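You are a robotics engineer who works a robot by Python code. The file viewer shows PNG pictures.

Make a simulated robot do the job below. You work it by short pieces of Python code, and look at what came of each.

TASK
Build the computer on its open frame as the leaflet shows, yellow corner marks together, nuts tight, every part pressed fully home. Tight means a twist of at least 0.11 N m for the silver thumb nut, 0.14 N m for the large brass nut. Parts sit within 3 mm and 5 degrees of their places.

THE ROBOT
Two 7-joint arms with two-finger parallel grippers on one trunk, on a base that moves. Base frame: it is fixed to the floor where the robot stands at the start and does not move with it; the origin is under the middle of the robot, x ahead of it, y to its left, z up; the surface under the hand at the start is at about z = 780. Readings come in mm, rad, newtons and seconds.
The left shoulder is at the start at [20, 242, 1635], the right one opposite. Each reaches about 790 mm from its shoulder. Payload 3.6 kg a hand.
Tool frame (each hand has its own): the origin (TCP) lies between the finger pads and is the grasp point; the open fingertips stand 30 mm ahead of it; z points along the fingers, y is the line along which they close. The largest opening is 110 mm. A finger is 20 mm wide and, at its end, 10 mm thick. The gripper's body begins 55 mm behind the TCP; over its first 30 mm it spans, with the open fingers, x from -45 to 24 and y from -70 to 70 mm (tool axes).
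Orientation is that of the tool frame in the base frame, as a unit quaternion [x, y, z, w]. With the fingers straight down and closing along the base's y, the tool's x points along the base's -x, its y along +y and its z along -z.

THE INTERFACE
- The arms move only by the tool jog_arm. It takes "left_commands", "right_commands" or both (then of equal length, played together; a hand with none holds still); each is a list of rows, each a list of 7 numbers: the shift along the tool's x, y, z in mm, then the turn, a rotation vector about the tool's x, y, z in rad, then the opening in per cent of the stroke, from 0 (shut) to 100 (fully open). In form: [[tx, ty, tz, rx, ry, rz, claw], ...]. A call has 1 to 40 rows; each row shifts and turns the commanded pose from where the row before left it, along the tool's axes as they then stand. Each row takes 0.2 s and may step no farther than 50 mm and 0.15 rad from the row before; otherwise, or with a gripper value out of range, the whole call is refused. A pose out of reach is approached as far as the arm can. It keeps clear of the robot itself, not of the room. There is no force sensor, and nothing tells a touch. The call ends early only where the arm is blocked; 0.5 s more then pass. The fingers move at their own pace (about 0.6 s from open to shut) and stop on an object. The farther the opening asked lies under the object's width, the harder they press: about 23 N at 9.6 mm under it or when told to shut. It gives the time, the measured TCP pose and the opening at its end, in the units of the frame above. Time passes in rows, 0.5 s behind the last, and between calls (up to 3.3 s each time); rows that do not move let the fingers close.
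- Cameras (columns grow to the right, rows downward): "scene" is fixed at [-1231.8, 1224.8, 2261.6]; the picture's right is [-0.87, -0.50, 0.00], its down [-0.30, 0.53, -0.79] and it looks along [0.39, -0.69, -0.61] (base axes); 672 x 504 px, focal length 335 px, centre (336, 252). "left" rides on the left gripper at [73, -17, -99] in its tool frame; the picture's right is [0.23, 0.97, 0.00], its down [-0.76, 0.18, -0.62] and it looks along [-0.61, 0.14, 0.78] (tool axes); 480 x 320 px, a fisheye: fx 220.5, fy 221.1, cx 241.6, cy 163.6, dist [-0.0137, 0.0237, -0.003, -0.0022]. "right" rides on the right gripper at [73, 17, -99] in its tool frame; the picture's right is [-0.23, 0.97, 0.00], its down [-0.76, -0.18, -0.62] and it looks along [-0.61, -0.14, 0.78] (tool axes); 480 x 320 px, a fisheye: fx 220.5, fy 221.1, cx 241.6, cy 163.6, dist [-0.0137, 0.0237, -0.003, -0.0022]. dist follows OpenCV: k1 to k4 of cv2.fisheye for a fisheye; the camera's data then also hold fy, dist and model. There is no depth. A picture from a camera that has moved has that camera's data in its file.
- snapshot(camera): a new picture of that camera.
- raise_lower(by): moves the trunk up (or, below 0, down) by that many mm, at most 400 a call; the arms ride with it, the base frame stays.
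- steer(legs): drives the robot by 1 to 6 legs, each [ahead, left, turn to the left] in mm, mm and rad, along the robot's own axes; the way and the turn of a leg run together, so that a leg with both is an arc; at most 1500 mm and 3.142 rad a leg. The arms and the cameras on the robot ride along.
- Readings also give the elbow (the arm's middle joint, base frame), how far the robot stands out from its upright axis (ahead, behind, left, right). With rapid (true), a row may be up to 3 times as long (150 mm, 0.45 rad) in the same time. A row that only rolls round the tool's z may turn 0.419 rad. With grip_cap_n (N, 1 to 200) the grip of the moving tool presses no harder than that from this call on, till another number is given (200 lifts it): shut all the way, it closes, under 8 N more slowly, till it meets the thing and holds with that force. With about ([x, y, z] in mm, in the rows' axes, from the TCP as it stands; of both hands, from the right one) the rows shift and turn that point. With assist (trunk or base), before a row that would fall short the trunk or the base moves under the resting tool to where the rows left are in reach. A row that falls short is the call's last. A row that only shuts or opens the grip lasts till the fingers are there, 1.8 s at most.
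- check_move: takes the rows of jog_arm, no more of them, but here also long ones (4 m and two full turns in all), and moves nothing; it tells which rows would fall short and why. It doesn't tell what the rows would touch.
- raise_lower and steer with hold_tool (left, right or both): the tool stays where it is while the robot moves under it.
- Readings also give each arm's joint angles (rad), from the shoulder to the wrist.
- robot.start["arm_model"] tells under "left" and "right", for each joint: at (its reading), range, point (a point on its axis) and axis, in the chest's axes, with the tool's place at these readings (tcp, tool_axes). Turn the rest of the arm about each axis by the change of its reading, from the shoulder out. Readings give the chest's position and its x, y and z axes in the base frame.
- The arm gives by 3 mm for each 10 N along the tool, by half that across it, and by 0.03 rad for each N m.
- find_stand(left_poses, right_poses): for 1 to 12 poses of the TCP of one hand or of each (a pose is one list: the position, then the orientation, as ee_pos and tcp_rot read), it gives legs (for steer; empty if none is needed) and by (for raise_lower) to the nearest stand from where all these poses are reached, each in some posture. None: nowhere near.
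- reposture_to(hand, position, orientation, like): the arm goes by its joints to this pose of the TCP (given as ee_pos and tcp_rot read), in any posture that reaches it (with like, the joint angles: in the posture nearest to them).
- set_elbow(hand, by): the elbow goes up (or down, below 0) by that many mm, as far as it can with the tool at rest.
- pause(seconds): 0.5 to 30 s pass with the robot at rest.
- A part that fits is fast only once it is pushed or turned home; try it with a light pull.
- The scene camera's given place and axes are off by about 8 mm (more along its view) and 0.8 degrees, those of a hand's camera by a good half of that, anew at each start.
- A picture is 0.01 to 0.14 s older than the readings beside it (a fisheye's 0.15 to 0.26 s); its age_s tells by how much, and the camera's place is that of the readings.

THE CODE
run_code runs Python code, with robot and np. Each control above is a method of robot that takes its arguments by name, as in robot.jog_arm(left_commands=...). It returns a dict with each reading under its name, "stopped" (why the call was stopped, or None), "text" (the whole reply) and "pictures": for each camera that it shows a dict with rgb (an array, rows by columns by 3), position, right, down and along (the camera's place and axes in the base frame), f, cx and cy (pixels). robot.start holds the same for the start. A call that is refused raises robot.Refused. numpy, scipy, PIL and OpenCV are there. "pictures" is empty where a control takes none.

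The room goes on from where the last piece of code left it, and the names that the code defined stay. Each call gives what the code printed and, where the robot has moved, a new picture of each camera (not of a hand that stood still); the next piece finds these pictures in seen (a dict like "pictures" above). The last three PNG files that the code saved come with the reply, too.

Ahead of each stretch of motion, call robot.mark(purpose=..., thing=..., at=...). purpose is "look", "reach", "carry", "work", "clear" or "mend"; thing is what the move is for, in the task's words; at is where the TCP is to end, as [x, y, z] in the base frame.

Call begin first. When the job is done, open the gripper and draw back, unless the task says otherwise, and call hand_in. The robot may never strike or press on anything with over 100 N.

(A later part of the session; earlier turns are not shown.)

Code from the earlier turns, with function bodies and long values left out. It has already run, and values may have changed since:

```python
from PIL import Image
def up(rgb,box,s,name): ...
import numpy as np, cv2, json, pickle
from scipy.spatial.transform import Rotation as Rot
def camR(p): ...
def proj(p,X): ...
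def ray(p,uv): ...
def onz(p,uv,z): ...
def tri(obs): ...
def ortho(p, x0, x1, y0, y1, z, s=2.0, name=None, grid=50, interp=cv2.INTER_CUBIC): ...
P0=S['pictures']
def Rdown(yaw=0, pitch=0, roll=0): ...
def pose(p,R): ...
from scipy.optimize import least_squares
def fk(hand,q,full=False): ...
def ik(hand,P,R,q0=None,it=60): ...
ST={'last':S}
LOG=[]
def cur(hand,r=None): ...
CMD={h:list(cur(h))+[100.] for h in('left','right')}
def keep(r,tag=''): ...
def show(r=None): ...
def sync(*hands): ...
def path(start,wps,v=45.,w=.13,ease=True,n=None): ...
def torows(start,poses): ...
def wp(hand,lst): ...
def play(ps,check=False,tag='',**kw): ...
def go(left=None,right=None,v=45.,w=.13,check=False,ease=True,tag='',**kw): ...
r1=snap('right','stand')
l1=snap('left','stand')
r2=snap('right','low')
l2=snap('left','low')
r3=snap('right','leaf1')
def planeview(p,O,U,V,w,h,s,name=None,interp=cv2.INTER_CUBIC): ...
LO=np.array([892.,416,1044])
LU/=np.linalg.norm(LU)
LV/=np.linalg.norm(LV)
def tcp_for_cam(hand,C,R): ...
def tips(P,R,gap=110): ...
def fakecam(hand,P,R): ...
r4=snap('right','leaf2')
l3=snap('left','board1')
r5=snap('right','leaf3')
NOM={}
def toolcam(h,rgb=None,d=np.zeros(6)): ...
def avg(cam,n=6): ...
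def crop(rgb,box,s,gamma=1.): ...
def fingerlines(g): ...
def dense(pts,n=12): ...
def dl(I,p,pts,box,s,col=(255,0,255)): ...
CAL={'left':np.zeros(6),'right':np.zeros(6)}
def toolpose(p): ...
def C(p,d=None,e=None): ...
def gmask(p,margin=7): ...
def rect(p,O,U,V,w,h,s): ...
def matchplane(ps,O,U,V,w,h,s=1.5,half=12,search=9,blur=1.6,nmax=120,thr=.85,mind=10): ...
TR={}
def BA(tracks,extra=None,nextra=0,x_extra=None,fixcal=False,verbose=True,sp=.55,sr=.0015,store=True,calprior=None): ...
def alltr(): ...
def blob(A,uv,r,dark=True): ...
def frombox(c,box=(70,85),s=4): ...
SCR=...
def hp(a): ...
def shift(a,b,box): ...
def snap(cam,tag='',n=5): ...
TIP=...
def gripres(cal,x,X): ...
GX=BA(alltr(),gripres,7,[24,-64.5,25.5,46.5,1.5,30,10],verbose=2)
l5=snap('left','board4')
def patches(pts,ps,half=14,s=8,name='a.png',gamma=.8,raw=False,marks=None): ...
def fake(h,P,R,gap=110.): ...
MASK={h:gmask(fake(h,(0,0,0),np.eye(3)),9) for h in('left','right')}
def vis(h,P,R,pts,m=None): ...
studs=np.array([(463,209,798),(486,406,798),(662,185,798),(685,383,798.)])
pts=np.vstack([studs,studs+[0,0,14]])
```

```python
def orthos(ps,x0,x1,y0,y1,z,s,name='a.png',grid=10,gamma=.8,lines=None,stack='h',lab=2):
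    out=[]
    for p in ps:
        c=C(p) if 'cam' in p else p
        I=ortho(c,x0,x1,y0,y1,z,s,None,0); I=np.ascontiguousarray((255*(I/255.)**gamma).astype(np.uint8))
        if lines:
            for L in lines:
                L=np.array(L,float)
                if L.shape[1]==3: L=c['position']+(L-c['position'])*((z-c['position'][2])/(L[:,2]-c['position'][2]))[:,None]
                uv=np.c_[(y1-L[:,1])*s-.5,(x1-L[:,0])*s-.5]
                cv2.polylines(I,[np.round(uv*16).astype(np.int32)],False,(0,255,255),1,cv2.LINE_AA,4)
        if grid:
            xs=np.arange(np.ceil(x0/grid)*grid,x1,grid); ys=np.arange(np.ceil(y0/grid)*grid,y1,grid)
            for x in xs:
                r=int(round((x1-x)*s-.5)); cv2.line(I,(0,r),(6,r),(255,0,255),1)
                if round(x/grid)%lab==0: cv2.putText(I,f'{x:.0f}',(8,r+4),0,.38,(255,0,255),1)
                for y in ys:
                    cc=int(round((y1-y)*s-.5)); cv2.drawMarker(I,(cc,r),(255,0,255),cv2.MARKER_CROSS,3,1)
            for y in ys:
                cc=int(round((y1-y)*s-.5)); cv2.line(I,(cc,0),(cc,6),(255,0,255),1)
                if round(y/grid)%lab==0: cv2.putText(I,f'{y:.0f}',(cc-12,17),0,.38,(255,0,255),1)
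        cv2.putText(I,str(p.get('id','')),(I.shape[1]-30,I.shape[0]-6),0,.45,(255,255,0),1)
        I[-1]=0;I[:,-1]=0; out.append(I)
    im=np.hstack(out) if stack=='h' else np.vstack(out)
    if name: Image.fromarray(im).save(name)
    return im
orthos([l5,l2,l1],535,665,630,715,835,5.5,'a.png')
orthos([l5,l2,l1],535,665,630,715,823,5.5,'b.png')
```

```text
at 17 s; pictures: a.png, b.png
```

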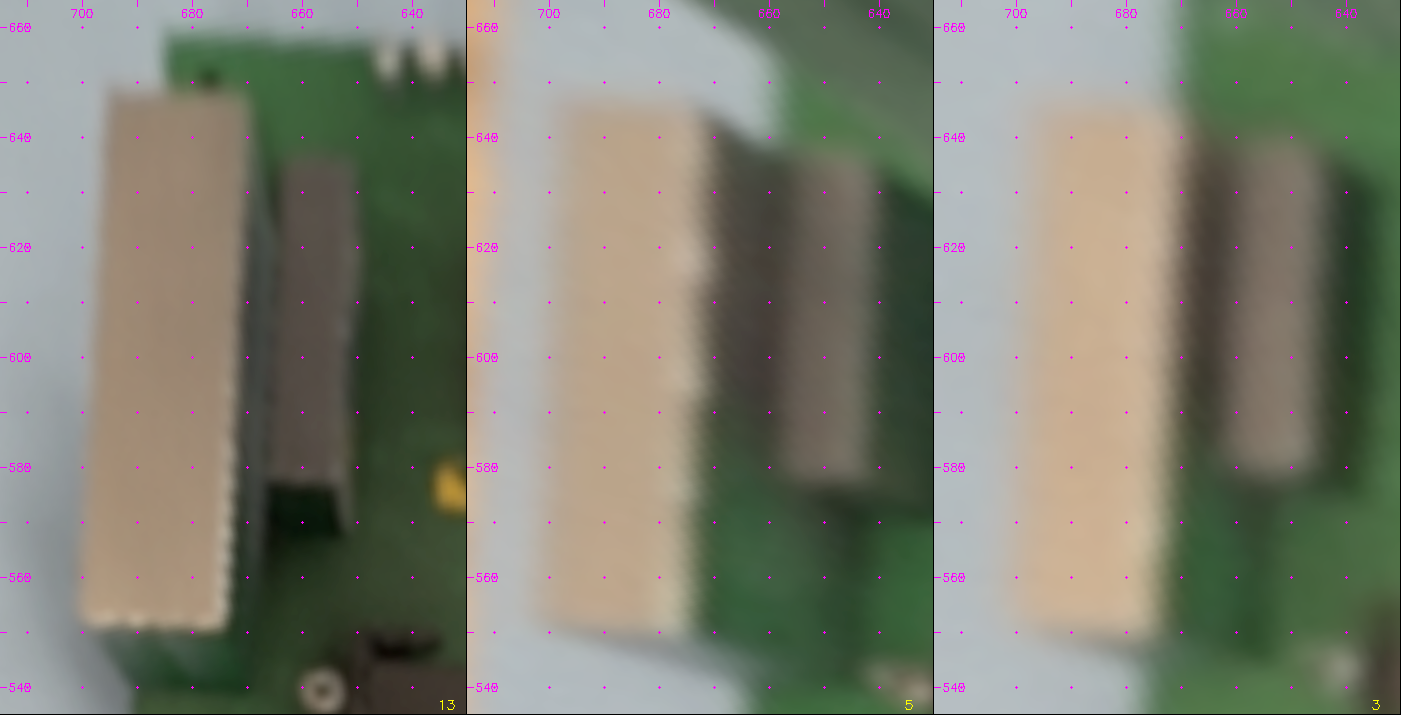

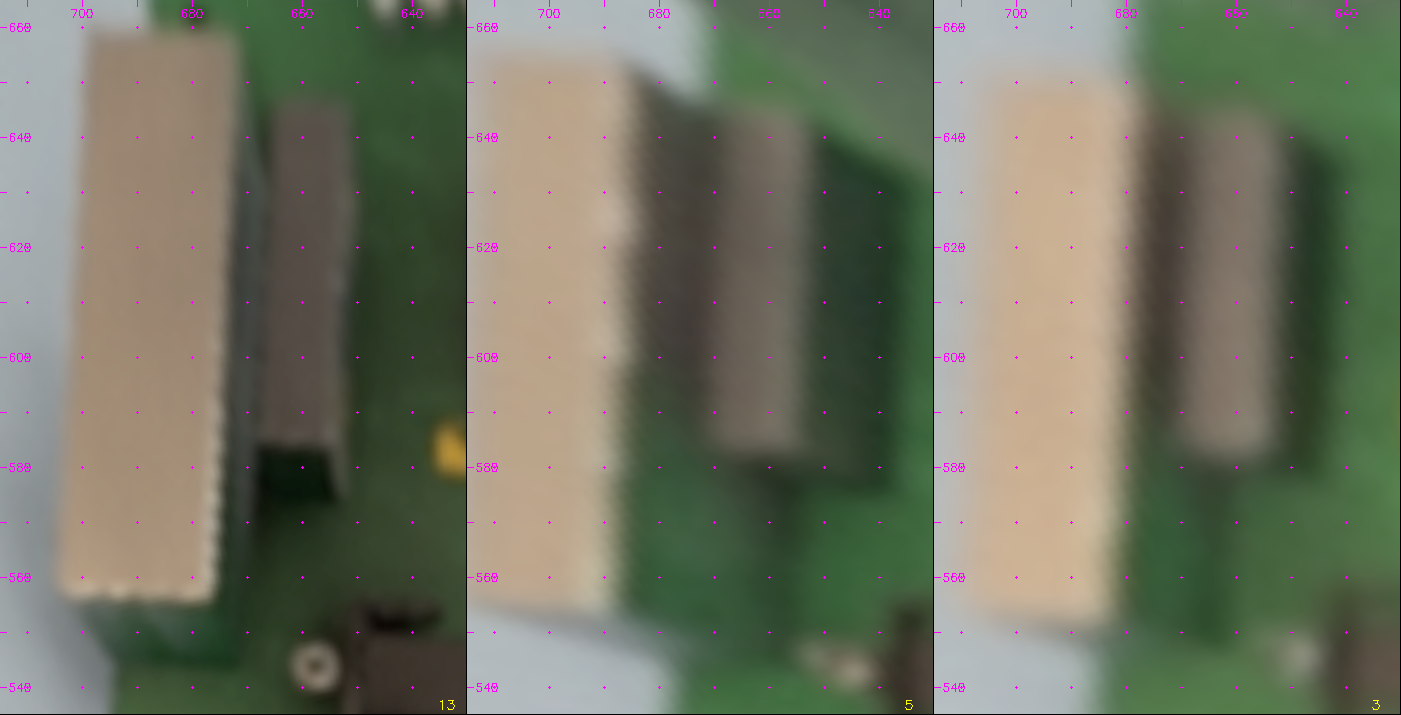

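```python
G=lambda mm: mm/110*100
robot.mark(purpose='reach',thing='motherboard',at=[598,675.5,837])
sync()
kw=dict(left=[((590,673,895),Rdown(-2.8),G(60)),((598,675.5,872),None),((598,675.5,837.5),None)],right=[((675,236,925),Rdown(12,14)),((572,250,927),Rdown(90,3))],v=35)
r=go(check=True,**kw)
if 'every row' in r['text']:
    go(**kw); show()
```

```text
every row is in reach
left [596.4 675.6 836.8] cmd-meas [ 1.6 -0.1  0.7] [ 0.    0.   -0.05] gap 59.6 q [0.44, 0.508, -0.147, 1.37, 1.23, -2.072, 0.684] elb [308.2, 668.4, 1022.0]
right [572.5 247.3 929.9] cmd-meas [-0.5  2.7 -2.9] [ 0.   -0.08 -0.  ] gap 110.1 q [0.606, -0.061, -0.6, 1.592, 1.471, -2.707, 0.288] elb [357.0, 71.9, 1010.2]
base [136.6, 279.3, -0.001] chest [163.3, 279.8, 1270.3] [0.9965, -0.0016, -0.0833] stopped None t 20.2
at 20 s; pictures: scene, right, left
```

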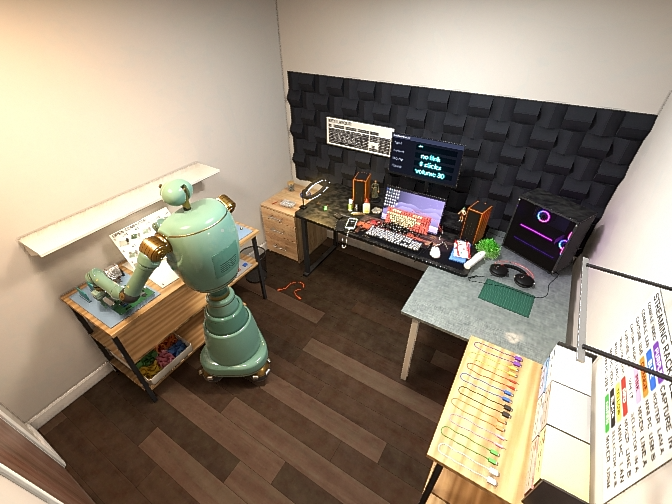

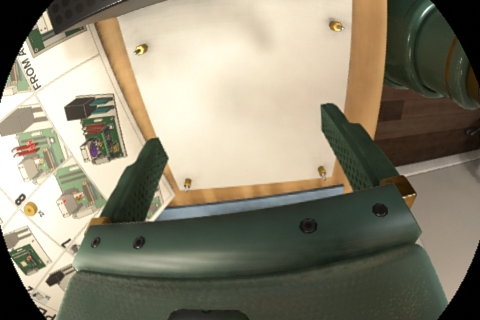

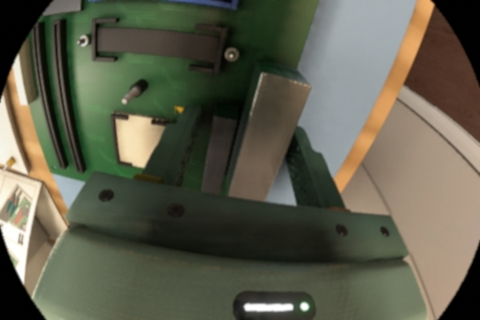

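```python
r6=snap('right','studs'); l6=snap('left','grasp0')
TR['leaf']=matchplane([r5,r3,r6,r4,r1,l1,l2,l5,l6],LO-10*LU-10*LV,LU,LV,460,330,search=7)
print(len(TR['leaf']),np.bincount([o[0] for t in TR['leaf'] for o in t['obs']]))
TR['board0']=matchplane([l6,l5,l2,l1,r1,LOG[1]],(720,740,805),(0,-1,0),(-1,0,0),300,300,s=1.5,half=9,search=6,blur=1.5,thr=.85,mind=8)
print(len(TR['board0']),np.bincount([o[0] for t in TR['board0'] for o in t['obs']]))
TR['frame']=matchplane([r6,r2,l2,l5,r1,l1,r5],(740,480,787),(0,-1,0),(-1,0,0),420,360,s=1.5,half=10,search=6,blur=1.5,thr=.9,mind=8)
print(len(TR['frame']),np.bincount([o[0] for t in TR['frame'] for o in t['obs']]))
GX=BA(alltr(),gripres,7,GX,verbose=2,sp=.8); print(GX)
for p in(r6,l6): print(p['Rt'].T@(p['position']-p['tcp'])-NOM[p['cam']][0])
patches([(463,209,798),(486,406,798),(662,185,798),(685,383,798)],[r6,r2,l2,l5,r5,l6],name='b.png',half=12,s=10)
```

```text
104 [ 0  0 17 13  0  7 90 11  0  0 47  0  0  0 56  1]
78 [ 0 36 37 63  0 50  0  0  0  0  0  0  0 32  0 11]
34 [ 0  0 21 19 14 16  0  0  0  0  4  0  0  1  5]
it 18 cost 373.8437211769321 n 739
left [-1.14 -1.62 -3.97] [-0.26 -0.02  0.15] sd [0.41 0.23 0.73] [0.06 0.1  0.06]
right [-1.54  1.75  1.18] [ 0.14 -0.15 -0.47] sd [0.42 0.23 0.7 ] [0.06 0.1  0.06]
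0 right start 28 med 0.15 [0.01 0.06 0.06] [ 0.01 -0.01  0.  ]
1 left start 101 med 0.22 [-0.38  0.55  0.  ] [-0.02  0.02  0.03]
2 right stand 150 med 0.15 [-0.43 -0.81 -0.21] [0.03 0.02 0.  ]
3 left stand 154 med 0.17 [-0.15 -0.32  0.61] [ 0.    0.02 -0.02]
4 right low 64 med 0.15 [0.18 0.89 0.74] [ 0.08 -0.02 -0.02]
5 left low 126 med 0.16 [ 0.71  1.26 -0.1 ] [-0.04 -0.04  0.02]
6 right leaf1 90 med 0.09 [-0.7   0.16 -0.74] [ 0.12  0.04 -0.17]
7 right leaf2 11 med 0.07 [0.95 0.05 0.36] [-0.02 -0.02  0.02]
9 left board2 5 med 0.19 [-0.34 -0.06 -0.13] [-0.01  0.01  0.01]
10 right leaf3 51 med 0.11 [ 0.47 -0.38  0.39] [-0.08 -0.02  0.13]
13 left board4 33 med 0.23 [-0.21 -0.1  -0.42] [-0.01  0.01  0.03]
14 right studs 61 med 0.09 [ 0.01 -0.55 -0.38] [ 0.02 -0.   -0.05]
15 left grasp0 12 med 0.18 [-0.13 -0.74 -0.19] [ 0.01  0.   -0.  ]
[ 24.298 -65.701  25.276  46.078   1.721  30.092   9.683]
[0.238 1.356 0.216]
[-0.031 -0.279 -2.025]
at 20 s; pictures: b.png
```

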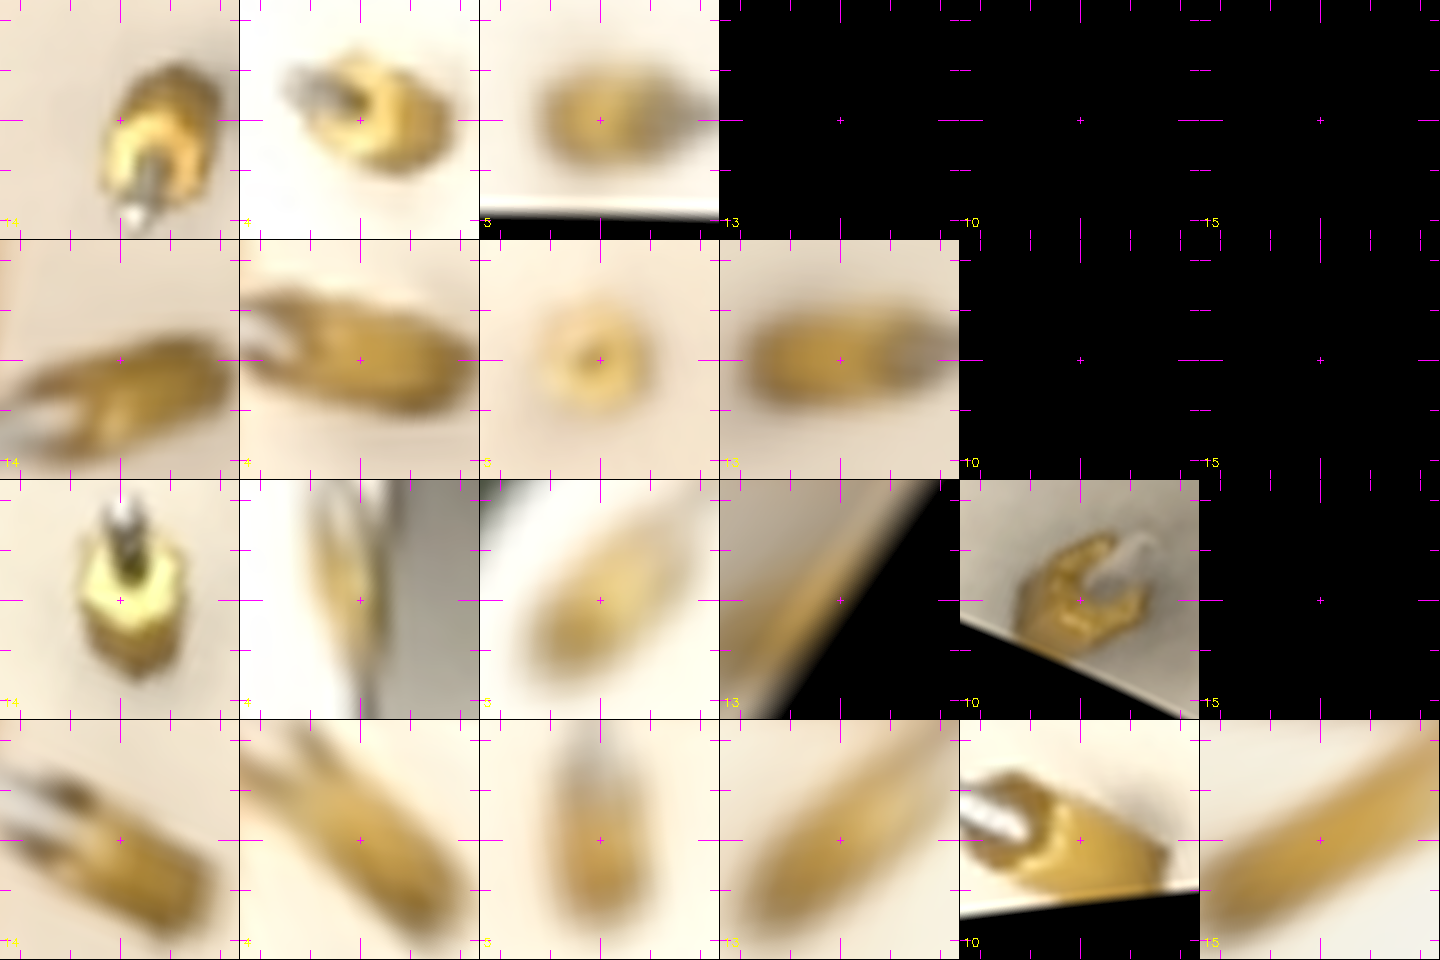

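```python
fr=[[(430,97,787),(467,427,787),(706,400,787),(669,70,787),(430,97,787)]]
a=orthos([r6,r2],410,730,150,450,787,2.3,None,grid=20,lines=fr,gamma=1.3)
b=orthos([l2,r1],410,730,150,450,787,2.3,None,grid=20,lines=fr,gamma=1.3)
Image.fromarray(np.vstack([a,b])).save('a.png')
```

```text
at 20 s; pictures: a.png
```

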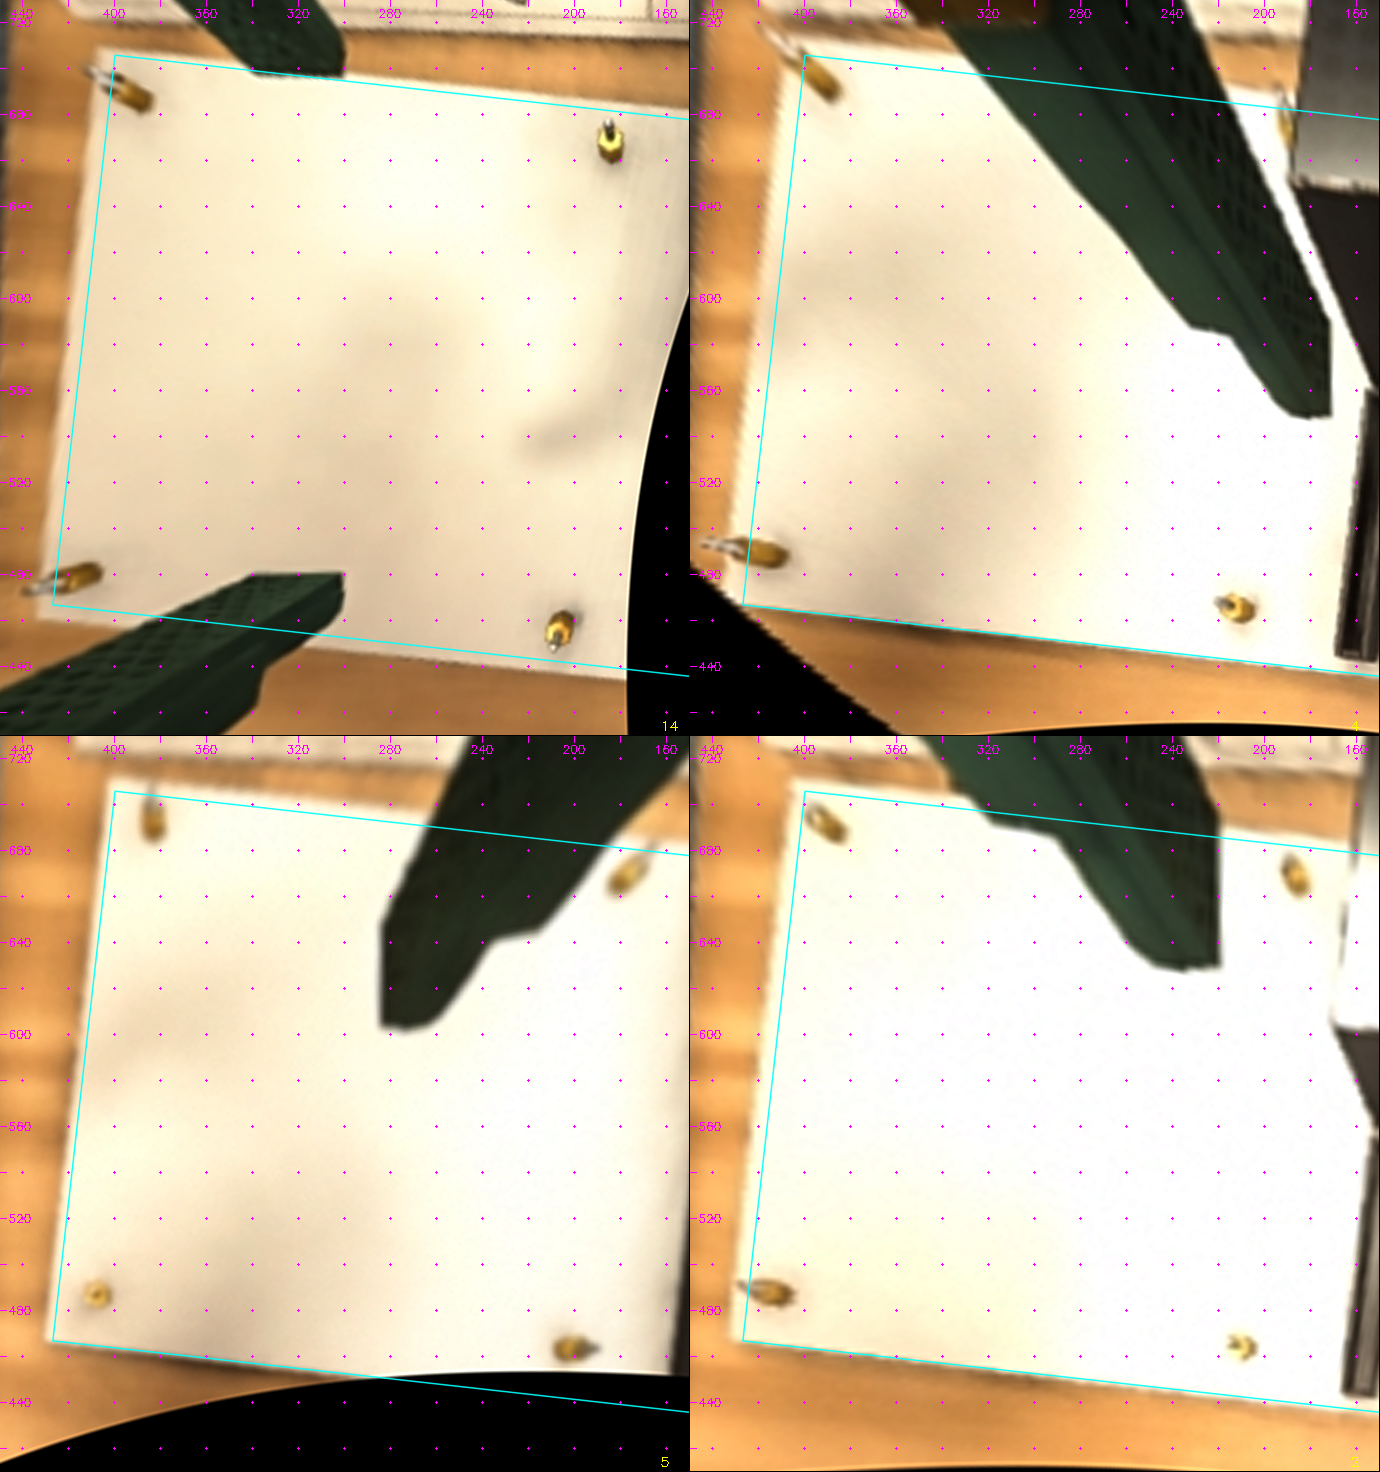

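```python
def brass(p,X,r_mm=11):
    c=C(p); uv=proj(c,np.array(X,float)); d=np.linalg.norm(c['position']-X); r=r_mm*220/d+2
    A=p['rgb'].astype(float); f=(A[...,0]-A[...,2])/(A[...,0]+A[...,2]+1)
    yy,xx=np.mgrid[:320,:480]
    for _ in range(3):
        dd=np.hypot(xx-uv[0],yy-uv[1]); m=dd<r
        bg=np.percentile(f[m],30); mx=np.percentile(f[m],97)
        w=np.clip((f-bg)/(mx-bg),.3,.7)-.3; w[~m]=0
        uv=np.array([(w*xx).sum(),(w*yy).sum()])/w.sum()
    return uv
views={0:[r6,r2,l2,r1,l1,LOG[1]],1:[r6,r2,l2,l5,r1,l1,LOG[1]],2:[r6,l2,r5,r1,l1,LOG[1]],3:[r6,r2,l2,l5,r1,l1,LOG[1]]}
TR['studs']=[]
for i in range(4):
    obs=[(p['id'],brass(p,studs[i])) for p in views[i]]
    X,res=tri([(C(LOG[k]),uv) for k,uv in obs]); print(X.round(1),[(k,tuple(r)) for (k,_),r in zip(obs,np.array(res).tolist())])
    TR['studs'].append(dict(obs=obs,X=X,sig=.45))
GX=BA(alltr(),gripres,7,GX,verbose=2,sp=.8,sr=.003); print(GX)
for t in TR['studs']:
    X,res=tri([(C(LOG[k]),uv) for k,uv in t['obs']]); print(t['X'].round(1),[(k,tuple(r)) for (k,_),r in zip(t['obs'],np.array(res).tolist())])
```

```text
[462.8 206.5 796.5] [(14, (-1.1, 2.4)), (4, (-0.2, -0.4)), (5, (-0.5, -0.2)), (2, (-0.2, -0.3)), (3, (-0.3, -0.2)), (1, (-0.4, 0.0))]
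[485.3 408.2 802.5] [(14, (-0.6, 0.0)), (4, (1.1, 0.8)), (5, (2.1, 0.4)), (13, (-1.6, -0.0)), (2, (2.2, 0.2)), (3, (1.2, -0.0)), (1, (-3.6, -2.1))]
[662.1 184.2 803.8] [(14, (-3.3, 2.6)), (5, (-1.3, 1.3)), (10, (-3.0, 4.4)), (2, (0.8, 1.3)), (3, (-0.7, 0.9)), (1, (2.3, -5.3))]
[680.5 387.3 809.2] [(14, (0.2, 3.6)), (4, (-0.2, 0.7)), (5, (2.2, 2.9)), (13, (-2.3, 0.9)), (2, (-0.5, -0.3)), (3, (2.0, 0.5)), (1, (-2.6, -3.7))]
it 7 cost 473.61583573769104 n 779
left [-1.28 -1.52 -3.85] [-0.25  0.01  0.18] sd [0.45 0.26 0.77] [0.07 0.12 0.08]
right [-1.72  1.7   1.3 ] [ 0.16 -0.11 -0.48] sd [0.46 0.26 0.74] [0.07 0.12 0.08]
0 right start 28 med 0.15 [-0.1  -0.01  0.04] [ 0.04 -0.02 -0.02]
1 left start 105 med 0.23 [-0.29  0.44  0.14] [0.01 0.04 0.06]
2 right stand 154 med 0.17 [-0.35 -0.9  -0.12] [0.09 0.03 0.  ]
3 left stand 158 med 0.18 [-0.12 -0.1   0.52] [0.01 0.02 0.01]
4 right low 67 med 0.16 [0.12 0.89 0.43] [ 0.14 -0.03 -0.04]
5 left low 130 med 0.16 [ 0.48  1.59 -0.12] [-0.06 -0.07  0.03]
6 right leaf1 90 med 0.06 [-0.32 -0.01 -0.88] [ 0.2   0.12 -0.24]
7 right leaf2 11 med 0.05 [0.65 0.21 0.18] [-0.03 -0.05  0.05]
9 left board2 5 med 0.19 [-0.33 -0.06 -0.13] [-0.02  0.05  0.05]
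10 right leaf3 52 med 0.06 [ 0.34 -0.8   0.73] [-0.13 -0.02  0.16]
13 left board4 35 med 0.23 [-0.42 -0.08  0.13] [-0.17  0.04  0.07]
14 right studs 65 med 0.1 [ 0.5  -0.16 -0.81] [ 0.09 -0.07 -0.2 ]
15 left grasp0 12 med 0.19 [-0.17 -1.   -0.11] [0.02 0.02 0.01]
[ 24.294 -65.655  25.198  45.941   1.645  30.087   9.67 ]
[463.1 207.  795.6] [(14, (-0.6, 1.8)), (4, (-0.1, -0.3)), (5, (-0.3, -0.0)), (2, (-0.2, -0.2)), (3, (-0.2, -0.1)), (1, (-0.4, 0.0))]
[485.5 406.5 800. ] [(14, (0.3, -0.1)), (4, (1.3, 0.9)), (5, (1.8, 0.5)), (13, (-1.0, 0.1)), (2, (2.2, 0.3)), (3, (1.1, 0.0)), (1, (-3.6, -2.0))]
[661.7 184.2 796.8] [(14, (-3.0, 2.2)), (5, (-1.4, 1.4)), (10, (-2.1, 3.9)), (2, (0.8, 1.4)), (3, (-0.8, 1.0)), (1, (2.3, -5.2))]
[681.3 388.6 806.5] [(14, (0.7, 3.6)), (4, (-0.0, 0.8)), (5, (2.0, 3.0)), (13, (-1.9, 0.6)), (2, (-0.6, -0.3)), (3, (1.8, 0.6)), (1, (-2.6, -3.6))]
at 20 s; pictures: none, as the robot has not moved
```

```python
del TR['studs']
GX=BA(alltr(),gripres,7,GX,verbose=0,sp=.8,sr=.002)
def circ(c,r,n=16): return [(c[0]+r*np.cos(a),c[1]+r*np.sin(a),c[2]) for a in np.linspace(0,2*np.pi,n+1)]
def rawp(items,half=14,s=8,name='a.png',gamma=1.):
    """items: rows of (picture, X, lines)"""
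    rows=[];nc=max(len(r) for r in items)
    for row in items:
        out=[]
        for p,X,lines in row:
            c=C(p); u,v=np.round(proj(c,np.array(X,float))).astype(int)
            A=np.pad(p['rgb'],((60,60),(60,60),(0,0))); box=(u-half,v-half,u+half,v+half)
            try: I=crop(A,tuple(b+60 for b in box),s,gamma); assert I.shape[:2]==(2*half*s,2*half*s)
            except Exception: I=np.zeros((2*half*s,2*half*s,3),np.uint8)
            for L in lines:
                uv=(proj(c,dense(L,4))+.5-np.array(box[:2]))*s-.5
                cv2.polylines(I,[np.round(uv*16).astype(np.int32)],False,(255,0,255),1,cv2.LINE_AA,4)
            cv2.putText(I,f"{p['id']} {box[0]},{box[1]}",(3,12),0,.4,(0,0,255),1); I[-1]=0;I[:,-1]=0
            out.append(I)
        out+=[np.zeros_like(out[0])]*(nc-len(out)); rows.append(np.hstack(out))
    Image.fromarray(np.vstack(rows)).save(name)
def studm(x,y,z0=789,z1=803,z2=816): return [circ((x,y,z0),5.5),circ((x,y,z1),5.5),[(x,y,z1),(x,y,z2)]]
sxy=[(463.3,207),(486.3,406.5),(662.5,184),(685.3,383.3)]
views={0:[r6,r2,l2,r1,l1],1:[r6,r2,l2,l5,r1,l1],2:[r6,l2,r5,r1,l1],3:[r6,r2,l2,l5,r5,r1]}
rawp([[(p,(*sxy[i],800),studm(*sxy[i])) for p in views[i]] for i in range(4)],half=12,s=10)
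```

```text
at 20 s; pictures: a.png
```

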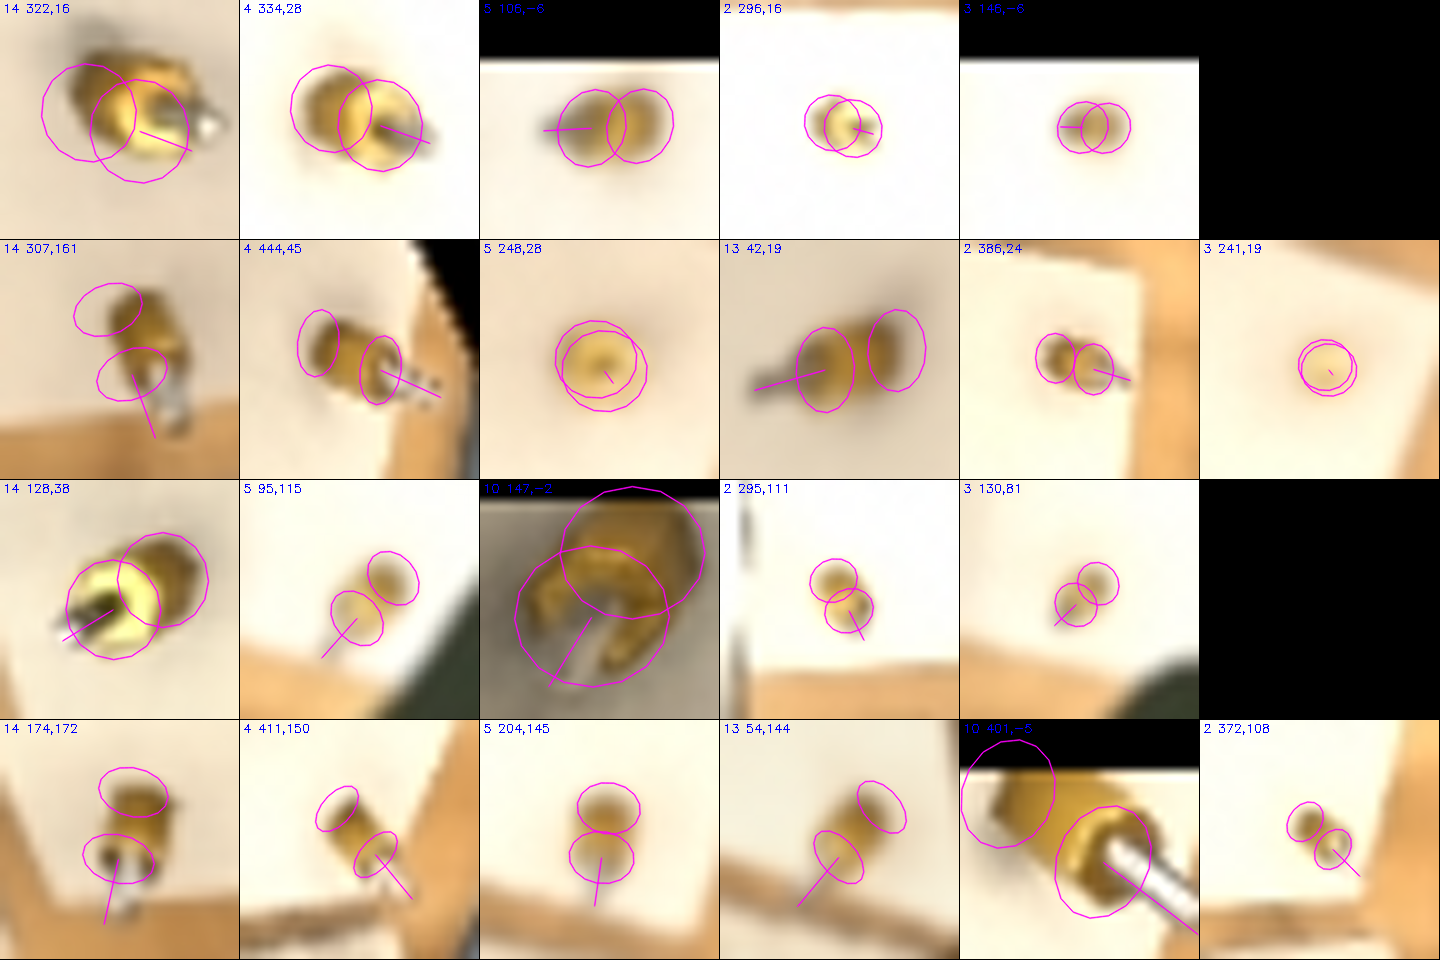

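```python
def hullc(pts):
    h=cv2.convexHull(np.asarray(pts,np.float32)); M=cv2.moments(h); return np.array([M['m10'],M['m01']])/M['m00'],h[:,0]
plate=np.array([(431,97,790),(467,427,790),(707,401,790),(671,70,790),(431,97,790)],float)
def brass(p,x,y,z0=790,z1=803,r=5,s=6,dbg=None):
    c=C(p); sil=proj(c,np.array(circ((x,y,z0),r)+circ((x,y,z1),r))); c0,h=hullc(sil); mid=proj(c,np.array([x,y,(z0+z1)/2]))
    u,v=np.round(c0).astype(int); H=20; A=np.pad(p['rgb'],((60,60),(60,60),(0,0)))
    I=crop(A,(u-H+60,v-H+60,u+H+60,v+H+60),s).astype(float); o=np.array([u-H,v-H])
    t=lambda q:np.round((q+.5-o)*s-.5).astype(np.int32)
    m=np.zeros(I.shape[:2],np.uint8); cv2.fillConvexPoly(m,t(h),1); m=cv2.dilate(m,cv2.getStructuringElement(cv2.MORPH_ELLIPSE,(8*s+1,8*s+1)))
    pm=np.zeros_like(m); cv2.fillPoly(pm,[t(proj(c,dense(plate,30)))],1); pm=cv2.erode(pm,np.ones((s*2+1,s*2+1),np.uint8)); m&=pm
    m&=(I.sum(2)>60)
    f=(I[...,0]-I[...,2])/(I[...,0]+1); bg=np.percentile(f[m>0],20); mx=np.percentile(f[m>0],90)
    b=(f>bg+.42*(mx-bg))&(m>0); yy,xx=np.nonzero(b); c1,h1=hullc(np.c_[xx,yy])
    if dbg is not None:
        J=I.astype(np.uint8).copy(); cv2.polylines(J,[h1.astype(np.int32)],True,(255,0,255),1); dbg.append(J)
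    return (c1+.5)/s-.5+o-c0+mid
views={0:[r6,r2,l2,r1,l1],1:[r6,r2,l2,l5,r1,l1],2:[r6,l2,r5,r1,l1],3:[r6,r2,l2,l5,r1,l1]}
TR['studs']=[];D=[]
for i in range(4):
    d=[]; obs=[(p['id'],brass(p,*sxy[i],dbg=d)) for p in views[i]]; D.append(np.hstack(d+[d[0]*0]*(6-len(d))))
    X,res=tri([(C(LOG[k]),uv) for k,uv in obs]); print(X.round(1),[(k,tuple(r)) for (k,_),r in zip(obs,np.array(res).tolist())])
    TR['studs'].append(dict(obs=obs,X=X,sig=.3))
Image.fromarray(np.vstack(D)).save('a.png')
GX=BA(alltr(),gripres,7,GX,verbose=2,sp=1.5,sr=.003); print(GX)
for t in TR['studs']:
    X,res=tri([(C(LOG[k]),uv) for k,uv in t['obs']]); print(t['X'].round(1),[(k,tuple(r)) for (k,_),r in zip(t['obs'],np.array(res).tolist())])
```

```text
[462.9 206.8 796.9] [(14, (-1.5, 1.9)), (4, (-0.2, -0.4)), (5, (-0.5, -0.2)), (2, (-0.2, -0.2)), (3, (-0.4, -0.2))]
[485.5 405.7 797.4] [(14, (-2.0, 0.5)), (4, (0.6, -0.3)), (5, (-0.3, -0.4)), (13, (-0.1, -0.7)), (2, (-0.1, -0.2)), (3, (-0.2, -0.3))]
[661.9 184.  797.8] [(14, (-0.1, 0.4)), (5, (0.1, -0.2)), (10, (-1.2, 0.8)), (2, (0.0, -0.1)), (3, (0.2, 0.0))]
[684.6 383.1 797.1] [(14, (-1.1, -0.0)), (4, (0.5, -0.2)), (5, (-0.1, 0.0)), (13, (0.1, -0.1)), (2, (-0.1, -0.0)), (3, (0.0, -0.3))]
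it 5 cost 368.0922066325586 n 771
left [-1.42 -1.62 -3.66] [-0.28  0.01  0.15] sd [0.59 0.29 1.04] [0.07 0.14 0.08]
right [-1.84  1.78  1.49] [ 0.17 -0.12 -0.46] sd [0.59 0.28 1.  ] [0.07 0.13 0.08]
0 right start 28 med 0.16 [-0.01  0.26  0.4 ] [ 0.07 -0.05  0.04]
1 left start 101 med 0.22 [-0.48  0.85  0.17] [-0.06 -0.    0.06]
2 right stand 154 med 0.15 [-0.76 -0.81 -0.08] [ 0.09 -0.05  0.05]
3 left stand 158 med 0.17 [-0.07 -0.66  1.05] [0.01 0.06 0.04]
4 right low 67 med 0.14 [0.09 0.81 1.35] [0.2  0.   0.04]
5 left low 130 med 0.16 [0.48 1.33 0.3 ] [-0.12 -0.03  0.06]
6 right leaf1 90 med 0.07 [-0.13 -0.07 -1.27] [ 0.14  0.09 -0.25]
7 right leaf2 11 med 0.03 [ 0.95  0.22 -0.15] [-0.04 -0.02  0.04]
9 left board2 5 med 0.17 [-0.8  -0.22 -0.35] [-0.02  0.04  0.06]
10 right leaf3 52 med 0.08 [ 0.51 -1.16  0.8 ] [-0.12  0.    0.18]
13 left board4 35 med 0.17 [-0.64 -0.22 -0.52] [-0.02 -0.02  0.06]
14 right studs 65 med 0.11 [ 1.38  0.7  -1.31] [ 0.03 -0.09 -0.44]
15 left grasp0 12 med 0.18 [-0.5  -1.02 -0.38] [ 0.05  0.02 -0.02]
[ 24.053 -65.385  25.267  46.059   1.563  30.068   9.655]
[463.2 207.  796.9] [(14, (-0.2, 0.5)), (4, (-0.1, -0.0)), (5, (-0.0, -0.0)), (2, (-0.0, -0.1)), (3, (-0.1, -0.1))]
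[485.8 406.  797.1] [(14, (-0.3, 0.1)), (4, (0.2, -0.1)), (5, (-0.1, -0.0)), (13, (0.1, -0.3)), (2, (-0.1, 0.1)), (3, (-0.0, -0.0))]
[661.8 184.2 798.7] [(14, (0.1, -0.3)), (5, (0.0, -0.1)), (10, (-0.4, 0.1)), (2, (0.1, 0.1)), (3, (0.1, 0.1))]
[684.9 383.1 796.9] [(14, (0.0, -0.0)), (4, (0.2, -0.1)), (5, (-0.1, 0.2)), (13, (0.1, 0.2)), (2, (-0.2, 0.1)), (3, (0.0, -0.2))]
at 20 s; pictures: a.png
```

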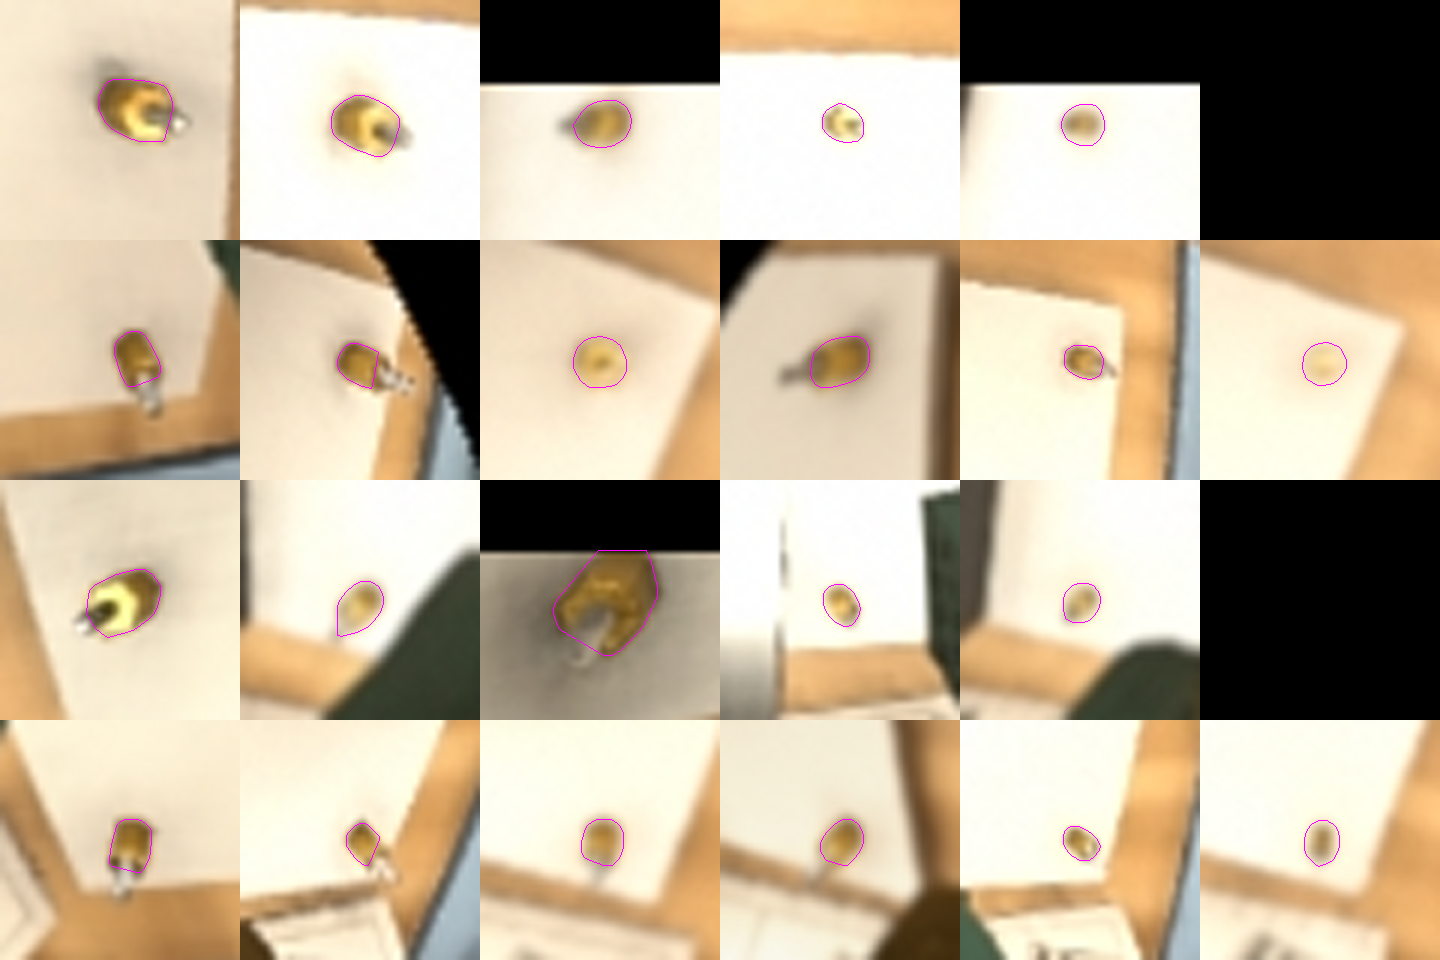

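```python
def Rz(a): return Rot.from_euler('z',a,degrees=True).as_matrix()
FC=np.array([573.9,295.1,0]); FY=-6.55
def F(x,y,z=0): return FC+Rz(FY)@np.array([x,y,z],float)
def Finv(X): return (np.asarray(X,float)-FC)@Rz(FY)
def spot(p,X,r=4.5,s=8):
    c=C(p); X=np.array(X,float)
    for _ in range(3):
        I=ortho(c,X[0]-r-2,X[0]+r+2,X[1]-r-2,X[1]+r+2,X[2],s,None,0).astype(float); n=I.shape[0]
        yy,xx=(np.mgrid[:n,:I.shape[1]]+.5)/s-(r+2); d=np.hypot(xx,yy); ring=(d>r)&(d<r+1.5)
        M=np.stack([xx,yy,np.ones_like(xx)],-1); co=np.linalg.lstsq(M[ring],I[ring],rcond=None)[0]
        w=np.linalg.norm(I-M@co,axis=2); w[d>r]=0; w=np.clip(w-.4*w.max(),0,None)
        X[0]-=(w*yy).sum()/w.sum(); X[1]-=(w*xx).sum()/w.sum()
    return proj(c,X),X
TR['holes0']=[]
for X0,ps in[((470.5,492.7,804),[l5,l2,l1,r1]),((480,693,804),[l5,l2]),((670,483.5,804),[l2,r1]),((680,683,804),[l5,l1])]:
    o=[(p['id'],*spot(p,X0)) for p in ps]; print([(k,x.round(1)) for k,_,x in o])
    X,res=tri([(C(LOG[k]),uv) for k,uv,_ in o]); print('   ',X.round(1),res)
orthos([l6],505,690,490,720,804,5,'a.png')
```

```text
[(13, array([470.9, 492.8, 804. ])), (5, array([470.2, 493.4, 804. ])), (3, array([470.3, 493.8, 804. ])), (2, array([470.8, 493. , 804. ]))]
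    [470.5 493.3 804.3] [array([ 0.2, -0.3]), array([-0.1,  0.2]), array([-0.2,  0.1]), array([ 0.2, -0.1])]
[(13, array([479.5, 692.8, 804. ])), (5, array([479.2, 691.8, 804. ]))]
    [479.4 693.  802.9] [array([ 0. , -0.1]), array([-0. ,  0.1])]
[(5, array([669.7, 483.1, 804. ])), (2, array([670. , 484.7, 804. ]))]
    [668.2 482.2 806.5] [array([-0. ,  0.1]), array([-0. , -0.1])]
[(13, array([679. , 683.3, 804. ])), (3, array([677. , 682.4, 804. ]))]
    [677.2 682.5 805. ] [array([-0.2, -0.5]), array([0.1, 0.3])]
at 20 s; pictures: a.png
```

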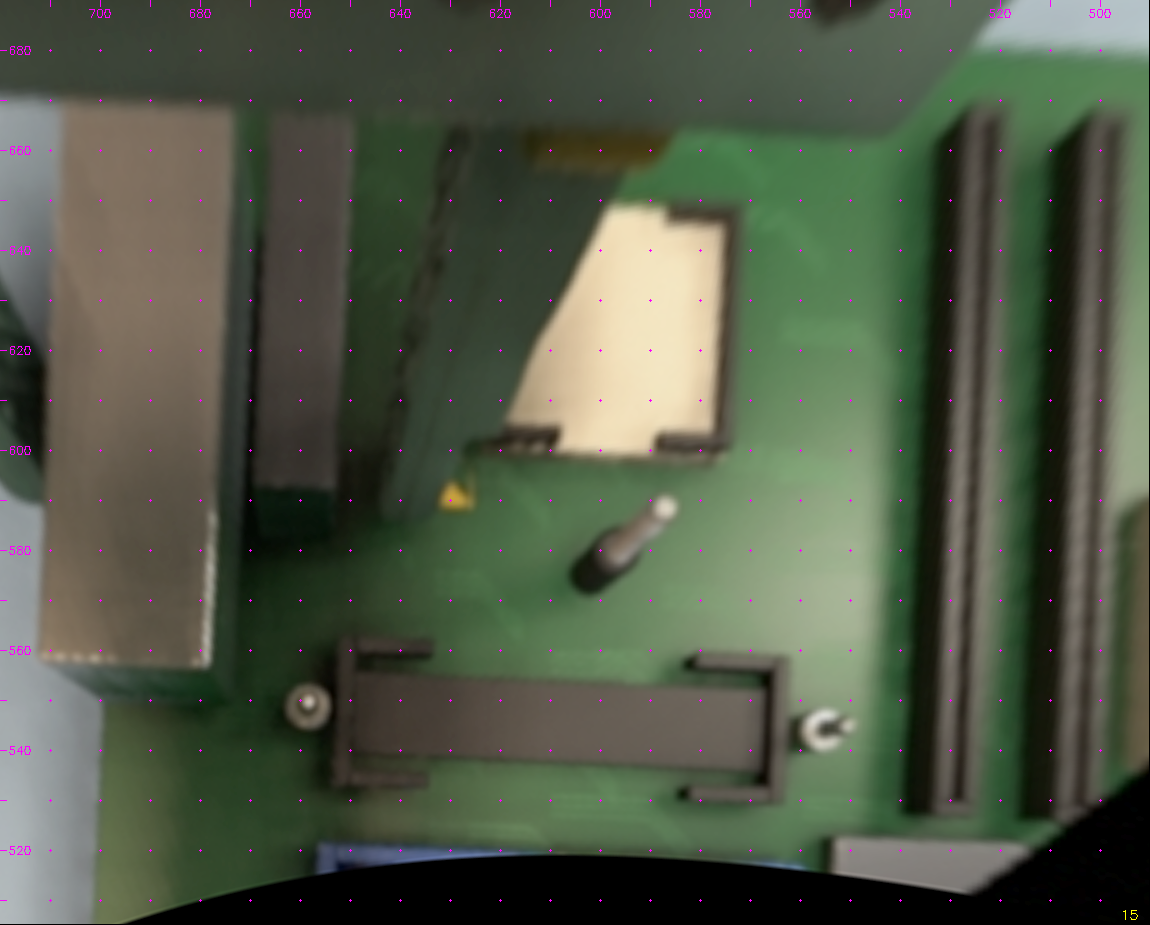

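```python
B0C=np.array([574.8,588.25,804]); B0Y=-2.63
def grip(hand,mm,n=1,**kw):
    P,R,g=CMD[hand]; return play({hand:[(P,R,G(mm))]*n},**kw)
robot.mark(purpose='carry',thing='motherboard',at=[606,380,838])
grip('left',0); show()
l7=snap('left','grasp1')
print(shift(l6['rgb'],l7['rgb'],(70,10,250,80)))
P,R,_=CMD['left']
go(left=[(P+[0,0,12],),(P+[0,-4,42],)],right=[((572,150,945),Rdown(90,0))],v=20); show()
```

```text
left [596.1 675.9 836.3] cmd-meas [ 1.9 -0.4  1.2] [-0.   -0.11  0.06] gap 43.8 q [0.44, 0.508, -0.148, 1.37, 1.23, -2.072, 0.682] elb [308.2, 668.4, 1022.0]
right [572.6 247.5 929.7] cmd-meas [-0.6  2.5 -2.7] [-0.08 -0.17  0.16] gap 110.1 q [0.606, -0.063, -0.599, 1.59, 1.473, -2.707, 0.29] elb [357.0, 71.9, 1010.2]
base [136.6, 279.3, -0.001] chest [163.4, 279.9, 1270.2] [0.9965, -0.0016, -0.0834] stopped None t 21.1
[-1.976  0.989]
left [595.9 672.4 879.3] cmd-meas [ 2.1 -0.9  0.2] [-0.23 -0.22 -0.05] gap 43.8 q [0.457, 0.531, -0.127, 1.484, 1.377, -2.276, 0.846] elb [311.1, 673.7, 1028.3]
right [573.2 150.3 946.6] cmd-meas [-1.2 -0.3 -1.6] [ 0.08 -0.24 -0.32] gap 110.1 q [0.817, 0.412, -0.89, 1.766, 1.784, -2.436, 0.319] elb [396.5, -66.8, 1062.2]
base [136.6, 279.3, -0.001] chest [163.7, 280.0, 1270.5] [0.9965, -0.0016, -0.0835] stopped None t 23.6
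at 24 s; pictures: scene, right, left
```

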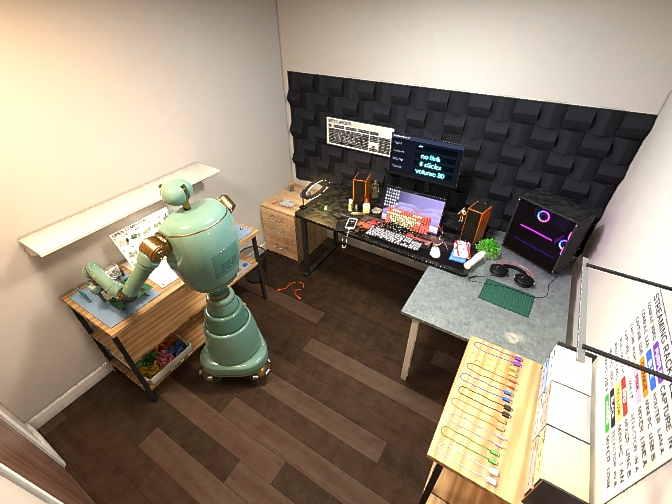

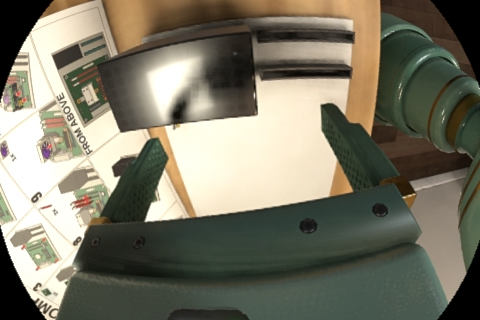

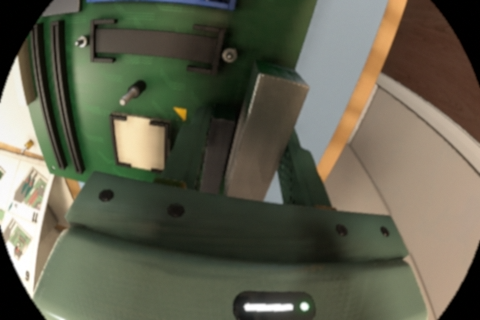

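```python
l8=snap('left','lift'); r7=snap('right','obs0')
def rigidfit(pA,pB,mask,zfun,win=13):
    """object seen in pA (world pose known); returns T mapping old world points to the world in pB"""
    A=np.clip(hp(pA['rgb'])*300+128,0,255).astype(np.uint8); B=np.clip(hp(pB['rgb'])*300+128,0,255).astype(np.uint8)
    pts=cv2.goodFeaturesToTrack(A,150,.03,5,mask=mask,blockSize=5)
    q,st,er=cv2.calcOpticalFlowPyrLK(A,B,pts,None,winSize=(win,win),maxLevel=1)
    b,_,_=cv2.calcOpticalFlowPyrLK(B,A,q,None,winSize=(win,win),maxLevel=1)
    ok=(st[:,0]>0)&(np.linalg.norm(b-pts,axis=2)[:,0]<.3); pts,q=pts[ok,0],q[ok,0]
    cA,cB=C(pA),C(pB); X=np.array([onz(cA,u,zfun(u)) for u in pts])
    R0=camR(cB)@camR(cA).T; t0=cB['position']-R0@cA['position']; c=X.mean(0)
    def T(x): 
        R=Rot.from_rotvec(x[3:]/200).as_matrix(); return R0@R, R0@(c-R@c+x[:3])+t0
    def f(x):
        R,t=T(x); return (proj(cB,X@R.T+t)-q).ravel()
    s=least_squares(f,np.zeros(6),loss='soft_l1',f_scale=.3); print('n',len(X),'med',np.median(np.abs(s.fun)).round(2),'shift',s.x[:3].round(2),'rot',np.degrees(s.x[3:]/200).round(2))
    return T(s.x)
m=np.zeros((320,480),np.uint8); cv2.fillPoly(m,[np.array([(30,15),(60,5),(305,5),(285,62),(245,62),(235,100),(180,100),(145,160),(60,168),(40,100)])],1)
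Rb,tb=rigidfit(l6,l8,m,lambda u:807)
H0=np.array([B0C+Rz(B0Y)@[a,b,0] for a,b in((-100,-100),(-100,100),(100,-100),(100,100))])
Hn=H0@Rb.T+tb; print(Hn, np.degrees(Rot.from_matrix(Rb).as_rotvec()))
def truetool(p):
    P,R=p['tp'] if 'tp' in p else toolpose(p); e=p.get('e',np.zeros(6)); return P+e[:3],Rot.from_rotvec(e[3:]).as_matrix()@R
Pt,Rt=truetool(l8); Ht=(Hn-Pt)@Rt; print(Ht)
rawp([[(l8,Hn[2],[circ(Hn[2],2.7)])]],half=20,s=8)
for y in(170,190,210,230):
  for x in(520,545,570,590):
    print(x,y,[vis('right',(x,y,z),Rdown(90,0),[F(-100,-100,817),F(100,-100,817),F(-100,100,817),F(100,100,817)]).astype(int) for z in(930,960,990)])
```

```text
n 47 med 0.1 shift [ 0.63 -1.15  0.32] rot [-0.04 -0.1  -0.  ]
[[470.861 489.828 846.525]
 [480.006 689.618 847.066]
 [670.651 480.684 845.984]
 [679.796 680.474 846.525]] [0.162 0.148 0.009]
[[ 116.2   -188.379   33.102]
 [ 116.509   11.621   33.298]
 [ -83.799 -188.069   32.83 ]
 [ -83.49    11.93    33.027]]
520 170 [array([1, 1, 0, 0]), array([1, 1, 0, 0]), array([1, 1, 0, 0])]
545 170 [array([0, 0, 0, 0]), array([0, 1, 0, 0]), array([1, 1, 0, 0])]
570 170 [array([0, 1, 0, 0]), array([0, 1, 0, 0]), array([1, 1, 0, 0])]
590 170 [array([1, 1, 0, 0]), array([1, 1, 0, 0]), array([1, 1, 0, 0])]
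520 190 [array([1, 1, 0, 0]), array([1, 1, 0, 0]), array([1, 1, 0, 1])]
545 190 [array([0, 1, 0, 0]), array([1, 1, 0, 0]), array([1, 1, 0, 1])]
570 190 [array([1, 1, 0, 0]), array([1, 1, 0, 0]), array([1, 1, 0, 1])]
590 190 [array([1, 1, 0, 0]), array([1, 1, 0, 0]), array([1, 1, 0, 1])]
520 210 [array([1, 1, 0, 0]), array([1, 1, 0, 1]), array([1, 1, 1, 1])]
545 210 [array([1, 1, 0, 0]), array([1, 1, 0, 1]), array([1, 1, 1, 1])]
570 210 [array([1, 1, 0, 0]), array([1, 1, 0, 1]), array([1, 1, 1, 1])]
590 210 [array([1, 1, 0, 0]), array([1, 1, 0, 1]), array([1, 1, 1, 1])]
520 230 [array([1, 1, 0, 0]), array([1, 1, 1, 0]), array([1, 1, 1, 0])]
545 230 [array([1, 1, 0, 0]), array([1, 1, 1, 1]), array([1, 1, 1, 1])]
570 230 [array([1, 1, 0, 0]), array([1, 1, 1, 1]), array([1, 1, 1, 1])]
590 230 [array([1, 1, 0, 0]), array([1, 1, 0, 1]), array([1, 1, 0, 1])]
at 24 s; pictures: a.png
```

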